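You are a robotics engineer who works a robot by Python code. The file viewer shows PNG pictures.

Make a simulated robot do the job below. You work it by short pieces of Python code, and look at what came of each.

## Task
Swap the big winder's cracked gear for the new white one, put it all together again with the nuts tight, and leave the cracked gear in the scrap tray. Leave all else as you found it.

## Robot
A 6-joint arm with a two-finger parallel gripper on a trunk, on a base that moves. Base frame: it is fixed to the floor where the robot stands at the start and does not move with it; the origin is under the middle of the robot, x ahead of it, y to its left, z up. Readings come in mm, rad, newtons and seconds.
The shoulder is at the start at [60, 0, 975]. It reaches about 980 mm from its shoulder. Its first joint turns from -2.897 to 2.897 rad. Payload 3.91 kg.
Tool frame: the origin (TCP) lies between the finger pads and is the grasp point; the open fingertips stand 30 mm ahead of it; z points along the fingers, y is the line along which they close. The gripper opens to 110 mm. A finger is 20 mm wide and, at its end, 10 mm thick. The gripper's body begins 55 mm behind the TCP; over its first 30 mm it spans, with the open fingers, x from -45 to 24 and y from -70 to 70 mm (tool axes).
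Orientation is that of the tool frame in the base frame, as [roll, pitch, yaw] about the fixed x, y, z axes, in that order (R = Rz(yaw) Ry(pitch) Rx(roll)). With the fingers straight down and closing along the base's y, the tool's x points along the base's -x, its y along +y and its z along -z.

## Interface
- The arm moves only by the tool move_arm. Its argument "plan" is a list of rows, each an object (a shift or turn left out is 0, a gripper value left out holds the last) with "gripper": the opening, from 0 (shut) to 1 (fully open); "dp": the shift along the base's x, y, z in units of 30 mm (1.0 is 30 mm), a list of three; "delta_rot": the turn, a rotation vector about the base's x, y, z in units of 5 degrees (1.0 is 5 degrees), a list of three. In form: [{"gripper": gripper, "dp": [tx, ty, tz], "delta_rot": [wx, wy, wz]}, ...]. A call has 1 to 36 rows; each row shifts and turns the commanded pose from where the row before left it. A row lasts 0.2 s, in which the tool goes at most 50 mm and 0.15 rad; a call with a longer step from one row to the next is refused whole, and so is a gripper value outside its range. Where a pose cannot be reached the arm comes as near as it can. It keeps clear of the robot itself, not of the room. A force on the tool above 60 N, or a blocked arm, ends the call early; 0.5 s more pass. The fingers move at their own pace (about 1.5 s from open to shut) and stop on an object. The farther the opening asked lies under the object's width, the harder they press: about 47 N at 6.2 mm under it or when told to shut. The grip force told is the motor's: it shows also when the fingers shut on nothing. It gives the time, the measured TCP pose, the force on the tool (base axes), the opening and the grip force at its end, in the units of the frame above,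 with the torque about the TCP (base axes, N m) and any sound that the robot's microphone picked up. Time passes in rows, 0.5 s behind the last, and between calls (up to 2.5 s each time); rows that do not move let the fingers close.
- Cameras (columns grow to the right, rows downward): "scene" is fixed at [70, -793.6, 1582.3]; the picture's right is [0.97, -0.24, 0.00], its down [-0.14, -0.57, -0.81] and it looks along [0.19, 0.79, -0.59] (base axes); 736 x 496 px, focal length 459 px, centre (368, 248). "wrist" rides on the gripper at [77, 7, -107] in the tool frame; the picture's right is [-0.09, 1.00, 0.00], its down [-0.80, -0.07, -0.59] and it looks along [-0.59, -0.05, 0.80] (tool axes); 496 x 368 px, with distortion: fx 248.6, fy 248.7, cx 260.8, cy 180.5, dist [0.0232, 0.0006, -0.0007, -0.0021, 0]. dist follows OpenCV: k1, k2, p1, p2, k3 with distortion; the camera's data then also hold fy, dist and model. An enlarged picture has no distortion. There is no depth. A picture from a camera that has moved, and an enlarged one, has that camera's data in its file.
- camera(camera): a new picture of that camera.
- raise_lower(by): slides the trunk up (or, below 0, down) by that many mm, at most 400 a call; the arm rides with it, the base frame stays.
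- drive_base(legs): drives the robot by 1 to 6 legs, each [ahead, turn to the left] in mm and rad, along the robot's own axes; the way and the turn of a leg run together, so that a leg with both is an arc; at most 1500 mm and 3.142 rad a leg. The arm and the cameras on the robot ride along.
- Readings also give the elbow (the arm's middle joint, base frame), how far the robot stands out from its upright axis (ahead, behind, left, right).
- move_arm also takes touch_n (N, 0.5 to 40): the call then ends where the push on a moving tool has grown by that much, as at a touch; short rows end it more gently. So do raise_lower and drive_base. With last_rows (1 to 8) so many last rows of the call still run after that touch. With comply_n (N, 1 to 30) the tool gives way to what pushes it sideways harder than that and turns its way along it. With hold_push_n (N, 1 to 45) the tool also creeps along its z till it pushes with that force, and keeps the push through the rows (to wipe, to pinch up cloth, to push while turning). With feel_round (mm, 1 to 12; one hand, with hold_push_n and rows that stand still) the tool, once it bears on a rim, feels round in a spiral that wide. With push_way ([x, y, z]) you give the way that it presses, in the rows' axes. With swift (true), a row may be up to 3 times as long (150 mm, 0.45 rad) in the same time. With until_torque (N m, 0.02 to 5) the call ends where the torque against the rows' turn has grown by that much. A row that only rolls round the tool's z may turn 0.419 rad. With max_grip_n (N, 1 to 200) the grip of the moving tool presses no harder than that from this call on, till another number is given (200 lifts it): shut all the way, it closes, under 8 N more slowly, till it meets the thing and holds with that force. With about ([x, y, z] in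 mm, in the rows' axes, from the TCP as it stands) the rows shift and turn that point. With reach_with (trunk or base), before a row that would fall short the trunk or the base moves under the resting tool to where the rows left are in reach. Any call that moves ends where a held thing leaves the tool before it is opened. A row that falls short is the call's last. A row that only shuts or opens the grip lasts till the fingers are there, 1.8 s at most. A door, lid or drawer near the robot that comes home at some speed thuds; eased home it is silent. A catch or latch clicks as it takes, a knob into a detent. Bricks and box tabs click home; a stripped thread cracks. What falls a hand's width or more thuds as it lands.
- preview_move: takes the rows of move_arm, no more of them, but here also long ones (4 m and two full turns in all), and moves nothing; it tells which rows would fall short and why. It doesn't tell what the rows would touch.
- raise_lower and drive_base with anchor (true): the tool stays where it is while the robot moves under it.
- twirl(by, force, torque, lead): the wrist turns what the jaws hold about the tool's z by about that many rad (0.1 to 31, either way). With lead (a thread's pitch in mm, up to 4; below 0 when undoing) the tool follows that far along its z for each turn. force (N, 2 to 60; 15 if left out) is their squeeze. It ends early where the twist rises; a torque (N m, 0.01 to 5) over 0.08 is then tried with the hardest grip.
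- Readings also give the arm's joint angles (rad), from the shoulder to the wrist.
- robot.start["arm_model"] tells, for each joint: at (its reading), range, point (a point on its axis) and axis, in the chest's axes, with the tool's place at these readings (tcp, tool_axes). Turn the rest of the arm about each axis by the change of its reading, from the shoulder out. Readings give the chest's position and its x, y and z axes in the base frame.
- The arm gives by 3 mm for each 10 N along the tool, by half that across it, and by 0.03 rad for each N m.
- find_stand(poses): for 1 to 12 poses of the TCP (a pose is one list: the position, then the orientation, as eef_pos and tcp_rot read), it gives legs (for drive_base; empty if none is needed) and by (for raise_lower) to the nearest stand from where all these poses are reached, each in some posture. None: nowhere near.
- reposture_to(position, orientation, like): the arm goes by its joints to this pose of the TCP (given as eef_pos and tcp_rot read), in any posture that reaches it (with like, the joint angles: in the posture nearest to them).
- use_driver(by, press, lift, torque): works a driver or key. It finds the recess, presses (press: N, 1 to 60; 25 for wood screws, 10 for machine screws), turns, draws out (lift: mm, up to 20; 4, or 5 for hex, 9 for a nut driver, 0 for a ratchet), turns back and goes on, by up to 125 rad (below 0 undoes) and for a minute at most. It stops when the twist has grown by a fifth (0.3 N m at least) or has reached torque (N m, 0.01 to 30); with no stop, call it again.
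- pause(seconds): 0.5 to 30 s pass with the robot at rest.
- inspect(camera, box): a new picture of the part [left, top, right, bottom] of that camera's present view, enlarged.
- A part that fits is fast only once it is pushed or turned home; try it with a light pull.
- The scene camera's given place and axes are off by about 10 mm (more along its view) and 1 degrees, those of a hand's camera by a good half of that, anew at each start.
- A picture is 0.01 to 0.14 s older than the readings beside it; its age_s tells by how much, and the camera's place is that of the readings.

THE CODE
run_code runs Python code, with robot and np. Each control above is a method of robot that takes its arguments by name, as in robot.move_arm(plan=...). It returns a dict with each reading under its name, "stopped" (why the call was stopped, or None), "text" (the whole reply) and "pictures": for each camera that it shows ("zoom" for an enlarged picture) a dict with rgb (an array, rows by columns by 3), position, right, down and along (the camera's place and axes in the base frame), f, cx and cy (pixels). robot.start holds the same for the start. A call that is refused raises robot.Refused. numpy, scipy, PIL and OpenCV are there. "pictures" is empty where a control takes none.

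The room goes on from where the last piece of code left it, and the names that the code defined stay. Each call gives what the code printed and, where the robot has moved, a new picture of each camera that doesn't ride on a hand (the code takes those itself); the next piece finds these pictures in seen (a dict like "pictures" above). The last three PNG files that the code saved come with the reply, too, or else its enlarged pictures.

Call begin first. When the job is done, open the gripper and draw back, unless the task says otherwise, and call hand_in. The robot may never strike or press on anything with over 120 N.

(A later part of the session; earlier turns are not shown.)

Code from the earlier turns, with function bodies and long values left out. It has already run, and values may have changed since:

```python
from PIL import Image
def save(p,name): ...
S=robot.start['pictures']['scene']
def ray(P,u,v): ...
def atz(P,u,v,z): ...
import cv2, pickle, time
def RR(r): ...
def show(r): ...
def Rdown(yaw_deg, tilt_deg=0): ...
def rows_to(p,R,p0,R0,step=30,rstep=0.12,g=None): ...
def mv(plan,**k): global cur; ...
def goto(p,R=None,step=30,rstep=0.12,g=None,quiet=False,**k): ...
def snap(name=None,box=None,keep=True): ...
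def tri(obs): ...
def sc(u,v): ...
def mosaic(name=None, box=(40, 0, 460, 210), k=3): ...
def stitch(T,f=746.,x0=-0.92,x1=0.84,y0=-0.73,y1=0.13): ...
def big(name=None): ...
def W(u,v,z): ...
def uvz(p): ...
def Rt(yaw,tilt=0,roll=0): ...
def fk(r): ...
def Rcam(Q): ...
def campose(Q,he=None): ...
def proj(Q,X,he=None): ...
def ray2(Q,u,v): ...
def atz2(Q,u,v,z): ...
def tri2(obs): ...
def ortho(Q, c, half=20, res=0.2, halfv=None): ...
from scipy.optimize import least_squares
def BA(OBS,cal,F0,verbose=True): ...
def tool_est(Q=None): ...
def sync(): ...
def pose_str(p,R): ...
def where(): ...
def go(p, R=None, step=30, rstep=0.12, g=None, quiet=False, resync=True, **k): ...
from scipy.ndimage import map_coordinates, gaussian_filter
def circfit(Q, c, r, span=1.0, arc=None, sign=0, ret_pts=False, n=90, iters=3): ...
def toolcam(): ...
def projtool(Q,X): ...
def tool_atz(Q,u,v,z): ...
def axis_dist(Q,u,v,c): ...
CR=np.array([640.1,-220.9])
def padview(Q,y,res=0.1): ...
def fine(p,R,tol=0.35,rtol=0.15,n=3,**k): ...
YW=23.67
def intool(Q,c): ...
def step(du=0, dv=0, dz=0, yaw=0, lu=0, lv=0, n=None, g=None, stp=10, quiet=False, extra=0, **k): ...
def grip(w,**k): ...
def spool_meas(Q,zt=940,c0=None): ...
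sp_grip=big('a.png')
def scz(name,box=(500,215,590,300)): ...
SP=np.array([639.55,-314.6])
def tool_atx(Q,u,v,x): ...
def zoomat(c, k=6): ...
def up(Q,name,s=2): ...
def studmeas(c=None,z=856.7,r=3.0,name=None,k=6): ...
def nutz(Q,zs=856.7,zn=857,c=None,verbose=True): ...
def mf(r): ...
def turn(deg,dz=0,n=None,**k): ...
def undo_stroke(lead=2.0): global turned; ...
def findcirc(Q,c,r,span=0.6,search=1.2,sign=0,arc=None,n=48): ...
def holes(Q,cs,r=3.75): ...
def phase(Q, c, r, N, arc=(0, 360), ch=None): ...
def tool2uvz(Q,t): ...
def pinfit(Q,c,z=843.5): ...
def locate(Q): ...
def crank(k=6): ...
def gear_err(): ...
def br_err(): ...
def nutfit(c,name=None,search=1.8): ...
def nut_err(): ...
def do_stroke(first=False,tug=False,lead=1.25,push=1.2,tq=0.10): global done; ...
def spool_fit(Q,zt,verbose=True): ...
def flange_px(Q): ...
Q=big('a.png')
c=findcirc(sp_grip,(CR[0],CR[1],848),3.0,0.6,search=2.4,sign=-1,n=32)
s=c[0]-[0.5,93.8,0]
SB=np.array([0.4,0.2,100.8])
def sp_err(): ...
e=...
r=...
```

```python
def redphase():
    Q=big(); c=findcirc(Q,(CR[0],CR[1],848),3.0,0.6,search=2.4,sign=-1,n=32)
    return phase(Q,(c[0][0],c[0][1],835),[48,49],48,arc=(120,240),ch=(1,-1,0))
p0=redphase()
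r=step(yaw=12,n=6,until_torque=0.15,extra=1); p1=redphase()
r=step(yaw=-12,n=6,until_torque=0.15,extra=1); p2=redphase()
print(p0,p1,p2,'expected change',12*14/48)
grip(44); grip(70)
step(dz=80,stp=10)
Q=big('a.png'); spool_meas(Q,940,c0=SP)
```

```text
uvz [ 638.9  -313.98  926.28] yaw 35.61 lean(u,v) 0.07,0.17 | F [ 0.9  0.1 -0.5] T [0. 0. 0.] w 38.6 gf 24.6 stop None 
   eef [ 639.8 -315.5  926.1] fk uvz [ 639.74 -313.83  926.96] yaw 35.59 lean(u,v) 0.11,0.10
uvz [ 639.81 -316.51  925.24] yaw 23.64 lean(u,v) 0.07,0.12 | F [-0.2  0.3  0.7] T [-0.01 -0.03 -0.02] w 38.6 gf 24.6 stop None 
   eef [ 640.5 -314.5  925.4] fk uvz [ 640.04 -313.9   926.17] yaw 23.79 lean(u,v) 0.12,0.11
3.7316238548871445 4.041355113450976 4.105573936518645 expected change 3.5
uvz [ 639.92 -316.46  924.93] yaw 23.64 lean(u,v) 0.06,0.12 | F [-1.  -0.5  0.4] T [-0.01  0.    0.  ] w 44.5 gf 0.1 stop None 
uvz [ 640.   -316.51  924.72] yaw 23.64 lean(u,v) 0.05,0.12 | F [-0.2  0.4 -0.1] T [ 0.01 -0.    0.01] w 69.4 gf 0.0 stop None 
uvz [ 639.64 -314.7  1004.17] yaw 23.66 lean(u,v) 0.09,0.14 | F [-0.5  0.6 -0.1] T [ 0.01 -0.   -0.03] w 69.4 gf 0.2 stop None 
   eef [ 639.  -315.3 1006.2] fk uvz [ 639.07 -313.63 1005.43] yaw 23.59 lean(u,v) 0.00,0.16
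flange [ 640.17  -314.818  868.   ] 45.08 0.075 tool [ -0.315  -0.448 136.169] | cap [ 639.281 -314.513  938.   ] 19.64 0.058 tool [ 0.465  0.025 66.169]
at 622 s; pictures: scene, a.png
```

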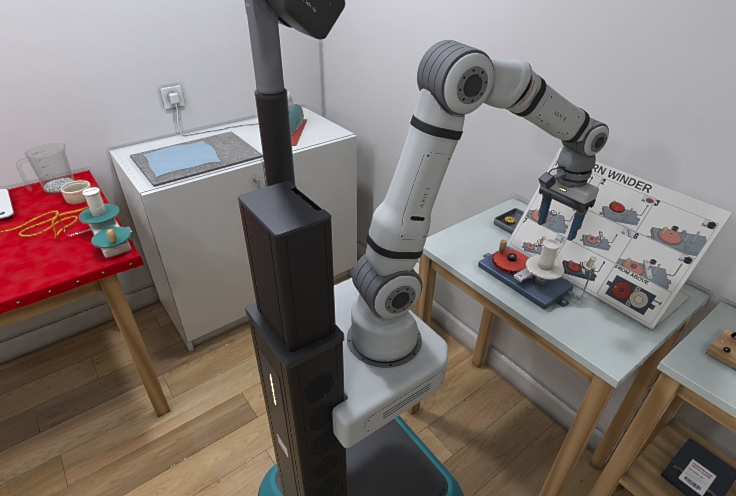

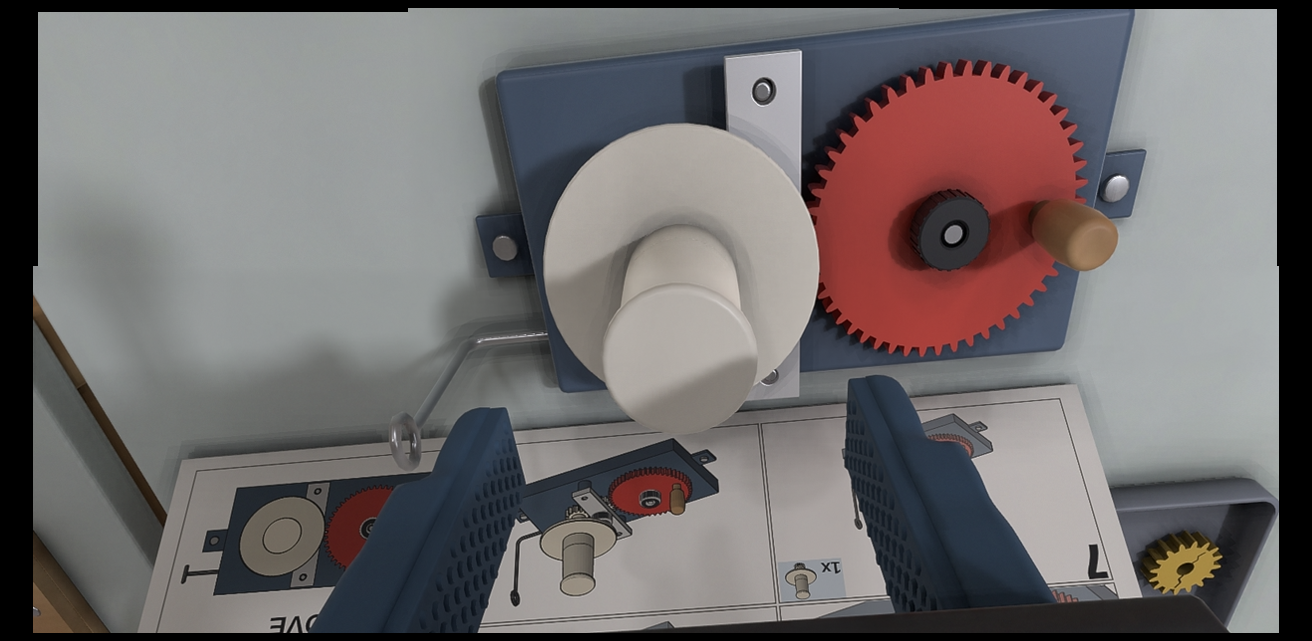

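```python
step(dz=-78,stp=6,touch_n=4,quiet=True)
for i in range(3):
    ta,tb=spool_fit(big(),940)
    if abs(tb[1])<0.5: break
    step(0,tb[1]*0.5,0,quiet=True,extra=1)
grip(44); grip(0,max_grip_n=30)
ph=[redphase()]
for i in range(4):
    r=step(yaw=11.25,n=4,until_torque=0.15,extra=1,quiet=True); ph.append(redphase()); print(r['stopped'],r['wrist_torque'],r['contact_force'])
    if r['stopped']: break
print(np.degrees(np.unwrap(np.radians(np.array(ph)*48)))/48)
scz('a.png',(490,230,570,300));
```

```text
flange [ 0.02 -0.71 58.77] 45.12 0.134 cap [  0.17  -0.42 -11.23] 19.81 0.081 uvz [ 639.36 -313.51  926.77] yaw 23.62 lean(u,v) 0.02,0.19
uvz [ 638.97 -313.47  926.71] yaw 23.63 lean(u,v) -0.02,0.19 | F [ 0.2 -0.8 -0.3] T [ 0.03 -0.   -0.01] w 44.5 gf 0.0 stop None 
uvz [ 639.1  -313.5   926.57] yaw 23.63 lean(u,v) -0.05,0.21 | F [-0.  -0.1  0.3] T [0.01 0.01 0.05] w 38.5 gf 27.0 stop None 
None [0.05, 0.02, -0.01] [-0.2, 0.8, 1.2]
None [-0.03, 0.05, -0.02] [-0.4, -0.1, 0.5]
None [0.0, 0.03, -0.02] [-0.3, -1.1, 0.4]
None [0.0, -0.02, 0.01] [-0.9, 0.7, 0.8]
[ 4.066  4.078  5.927  9.137 12.595]
at 633 s; pictures: scene, a.png
```

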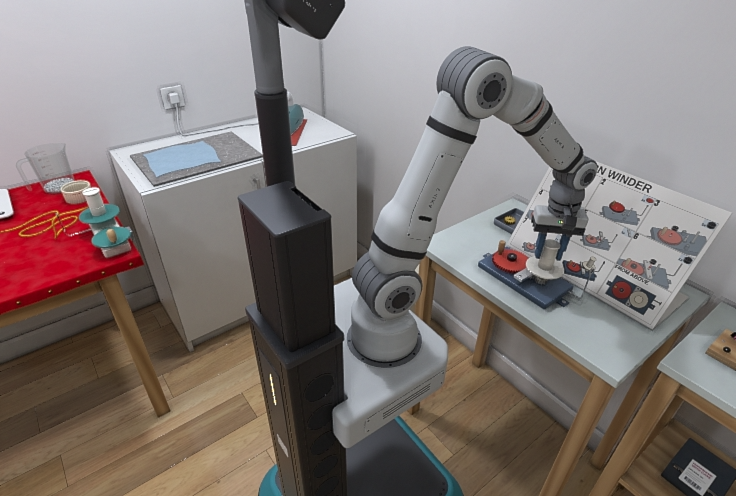

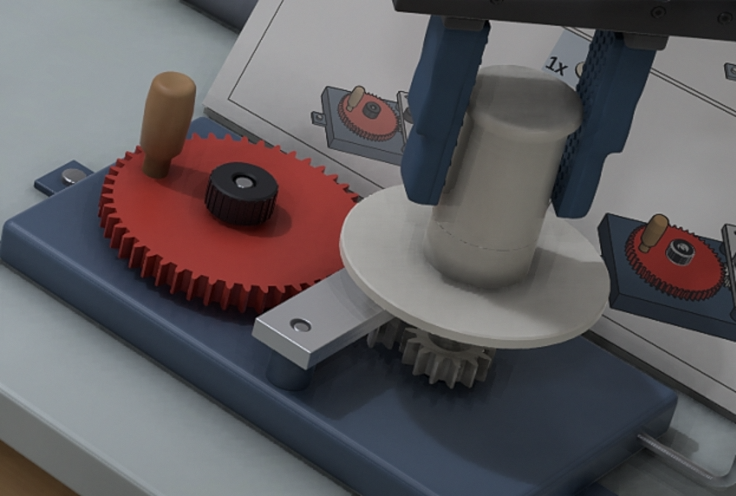

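```python
r=step(yaw=-54,n=18,until_torque=0.15,extra=1)
r=step(yaw=9,n=3,until_torque=0.15,extra=1); print(redphase())
grip(44); grip(80)
step(dz=85,stp=10,quiet=True)
Q=big('b.png'); spool_meas(Q,940,c0=SP)
go((545,-400,1010),Rt(40,-20),g=1.0,quiet=True)
go((550,-400,880),Rt(60,-35))
Q=snap(None,[255,135,338,197]); Image.fromarray(cv2.resize(Q['rgb'][::-1,::-1],None,fx=2,fy=2,interpolation=cv2.INTER_CUBIC)).save('a.png')
```

```text
uvz [ 639.76 -314.25  926.97] yaw 14.78 lean(u,v) 0.28,0.49 | F [-0.3  0.  -1. ] T [-0.03  0.01  0.03] w 38.5 gf 26.5 stop None 
   eef [ 638.9 -313.7  926.6] fk uvz [ 639.85 -312.9   928.16] yaw 14.80 lean(u,v) 0.21,0.48
uvz [ 639.57 -314.32  927.89] yaw 23.53 lean(u,v) 0.13,0.46 | F [0.2 0.1 1.6] T [0.01 0.02 0.  ] w 38.5 gf 26.7 stop None 
   eef [ 638.8 -313.8  926.6] fk uvz [ 639.38 -313.11  928.31] yaw 23.58 lean(u,v) 0.08,0.42
4.335734052978337
uvz [ 639.69 -314.28  927.68] yaw 23.52 lean(u,v) 0.13,0.47 | F [-0.1  0.6  0.1] T [-0.    0.02  0.  ] w 43.9 gf 0.0 stop None 
uvz [ 639.81 -314.24  927.47] yaw 23.52 lean(u,v) 0.12,0.46 | F [-0.4  0.3  0. ] T [ 0.    0.   -0.01] w 80.3 gf 0.0 stop None 
flange [ 639.628 -315.093  868.   ] 45.26 0.06 tool [ -0.337  -0.914 143.996] | cap [ 638.91  -314.872  938.   ] 19.76 0.057 tool [ 0.299 -0.087 74.   ]
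uvz [ 552.07 -398.76  879.53] yaw 59.41 lean(u,v) 26.53,19.22 | F [-1.2  1.1  0.3] T [0.   0.   0.01] w 110.0 gf 0.1 stop None
at 645 s; pictures: scene, b.png, a.png
```

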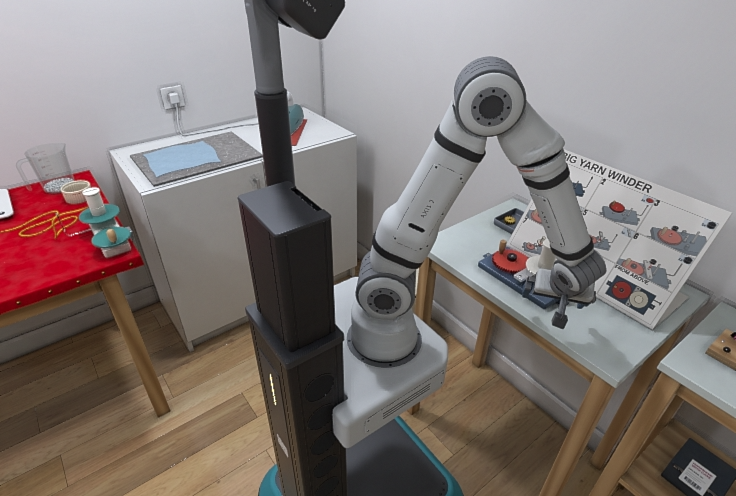

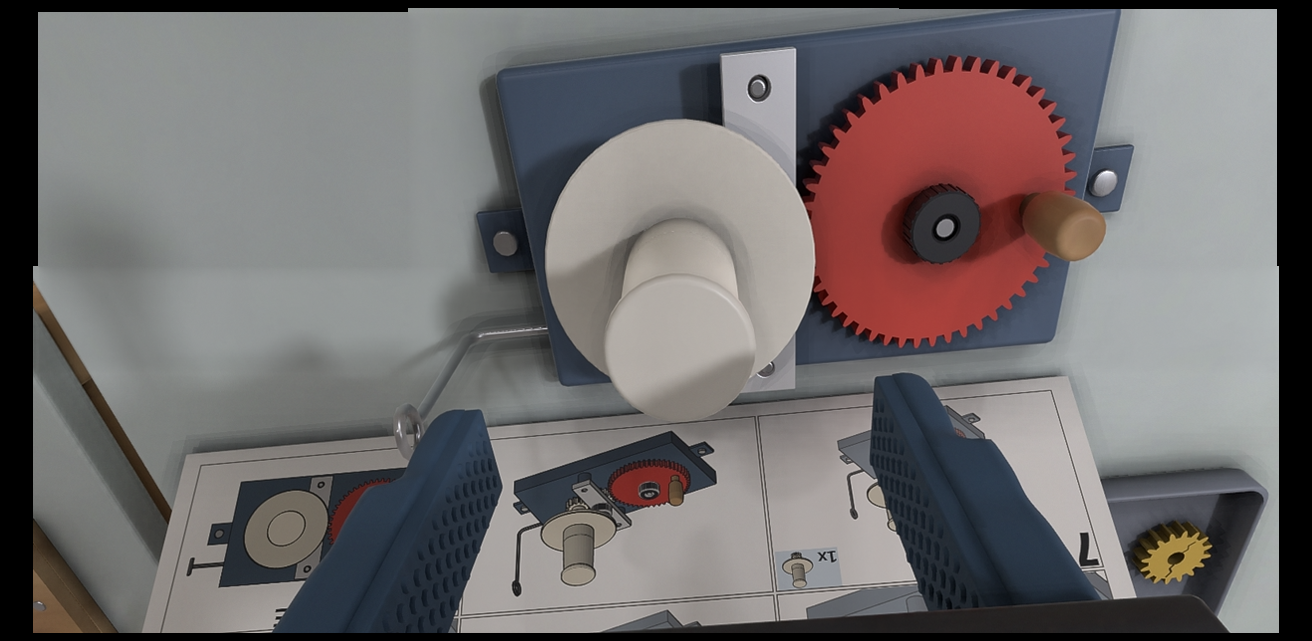

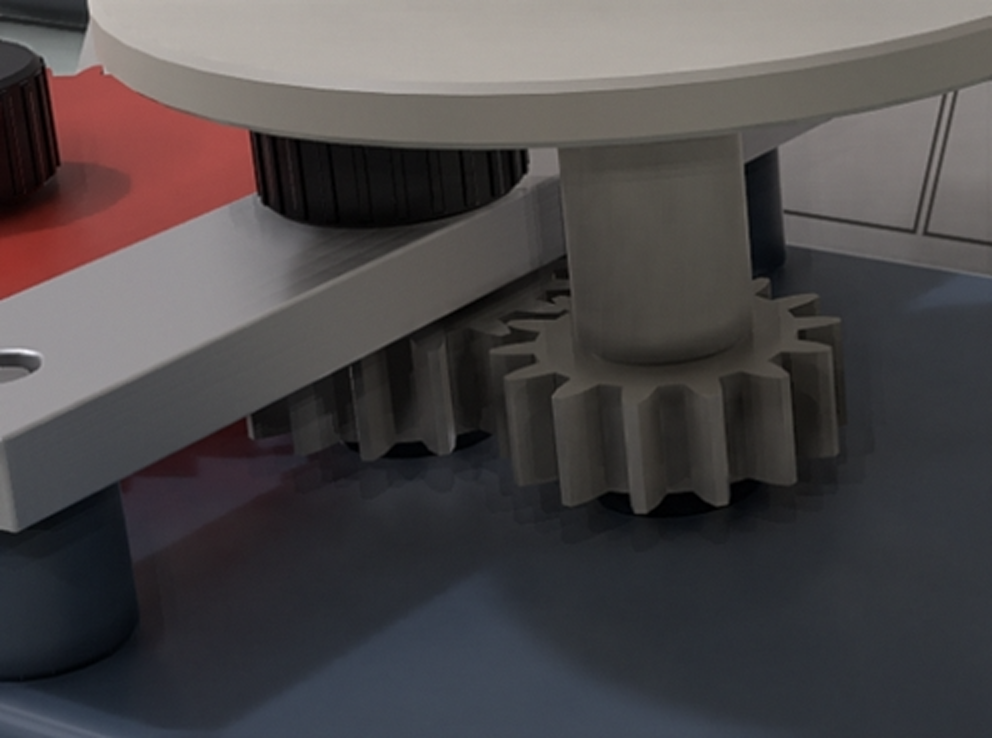

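```python
go((535,-400,1010),Rt(40,-15),quiet=True)
go((510,-300,1110),Rt(24,0))
cur=robot.pause(seconds=2)
Z=robot.inspect(camera="scene",box=[470,190,620,345])['pictures']['zoom']; save(Z,'a.png')
E=robot.camera(camera='scene')['pictures']['scene']
d=np.abs(E['rgb'].astype(int)-S['rgb'].astype(int)).sum(-1)
Image.fromarray(np.clip(d*2,0,255).astype(np.uint8)).save('b.png')
```

```text
uvz [ 506.87 -300.86 1111.34] yaw 23.95 lean(u,v) 0.03,-0.26 | F [-0.5 -0.4  0.4] T [-0.02 -0.    0.03] w 110.0 gf 0.1 stop None
at 650 s; pictures: scene, a.png, b.png
```

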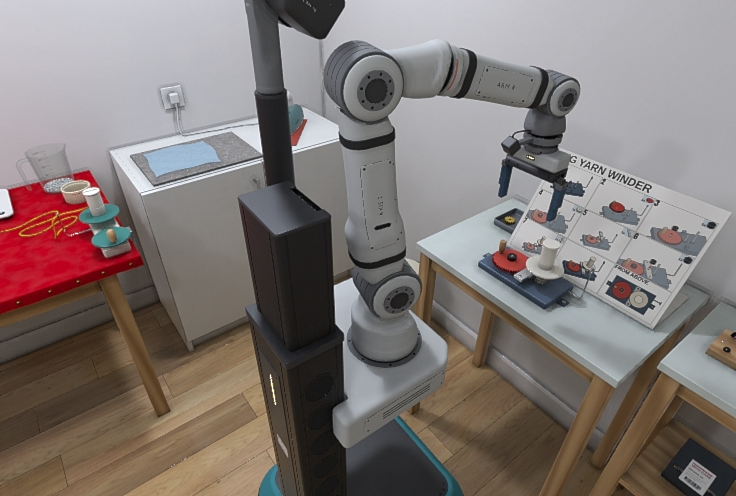

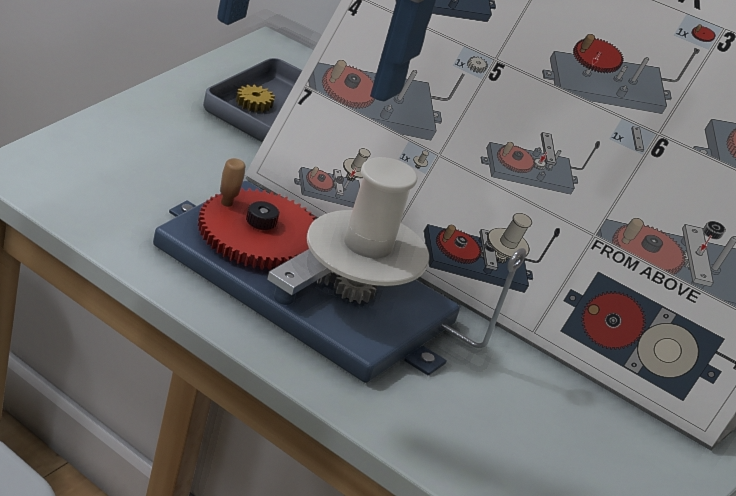

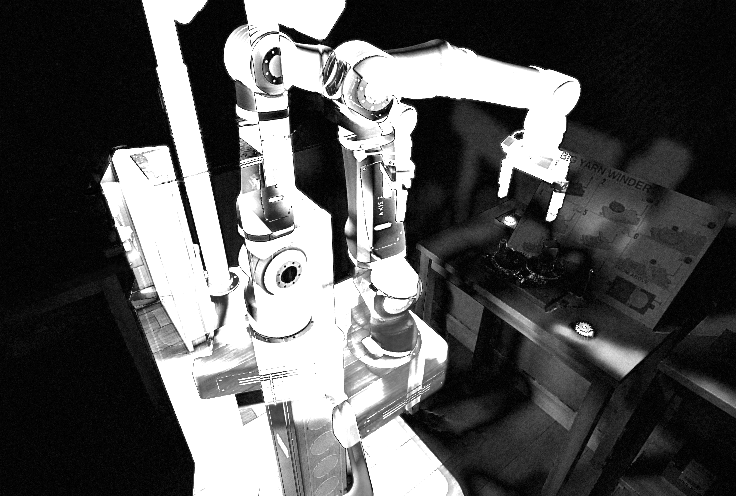

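Request:
hand_in()

```text
Handed in.
```

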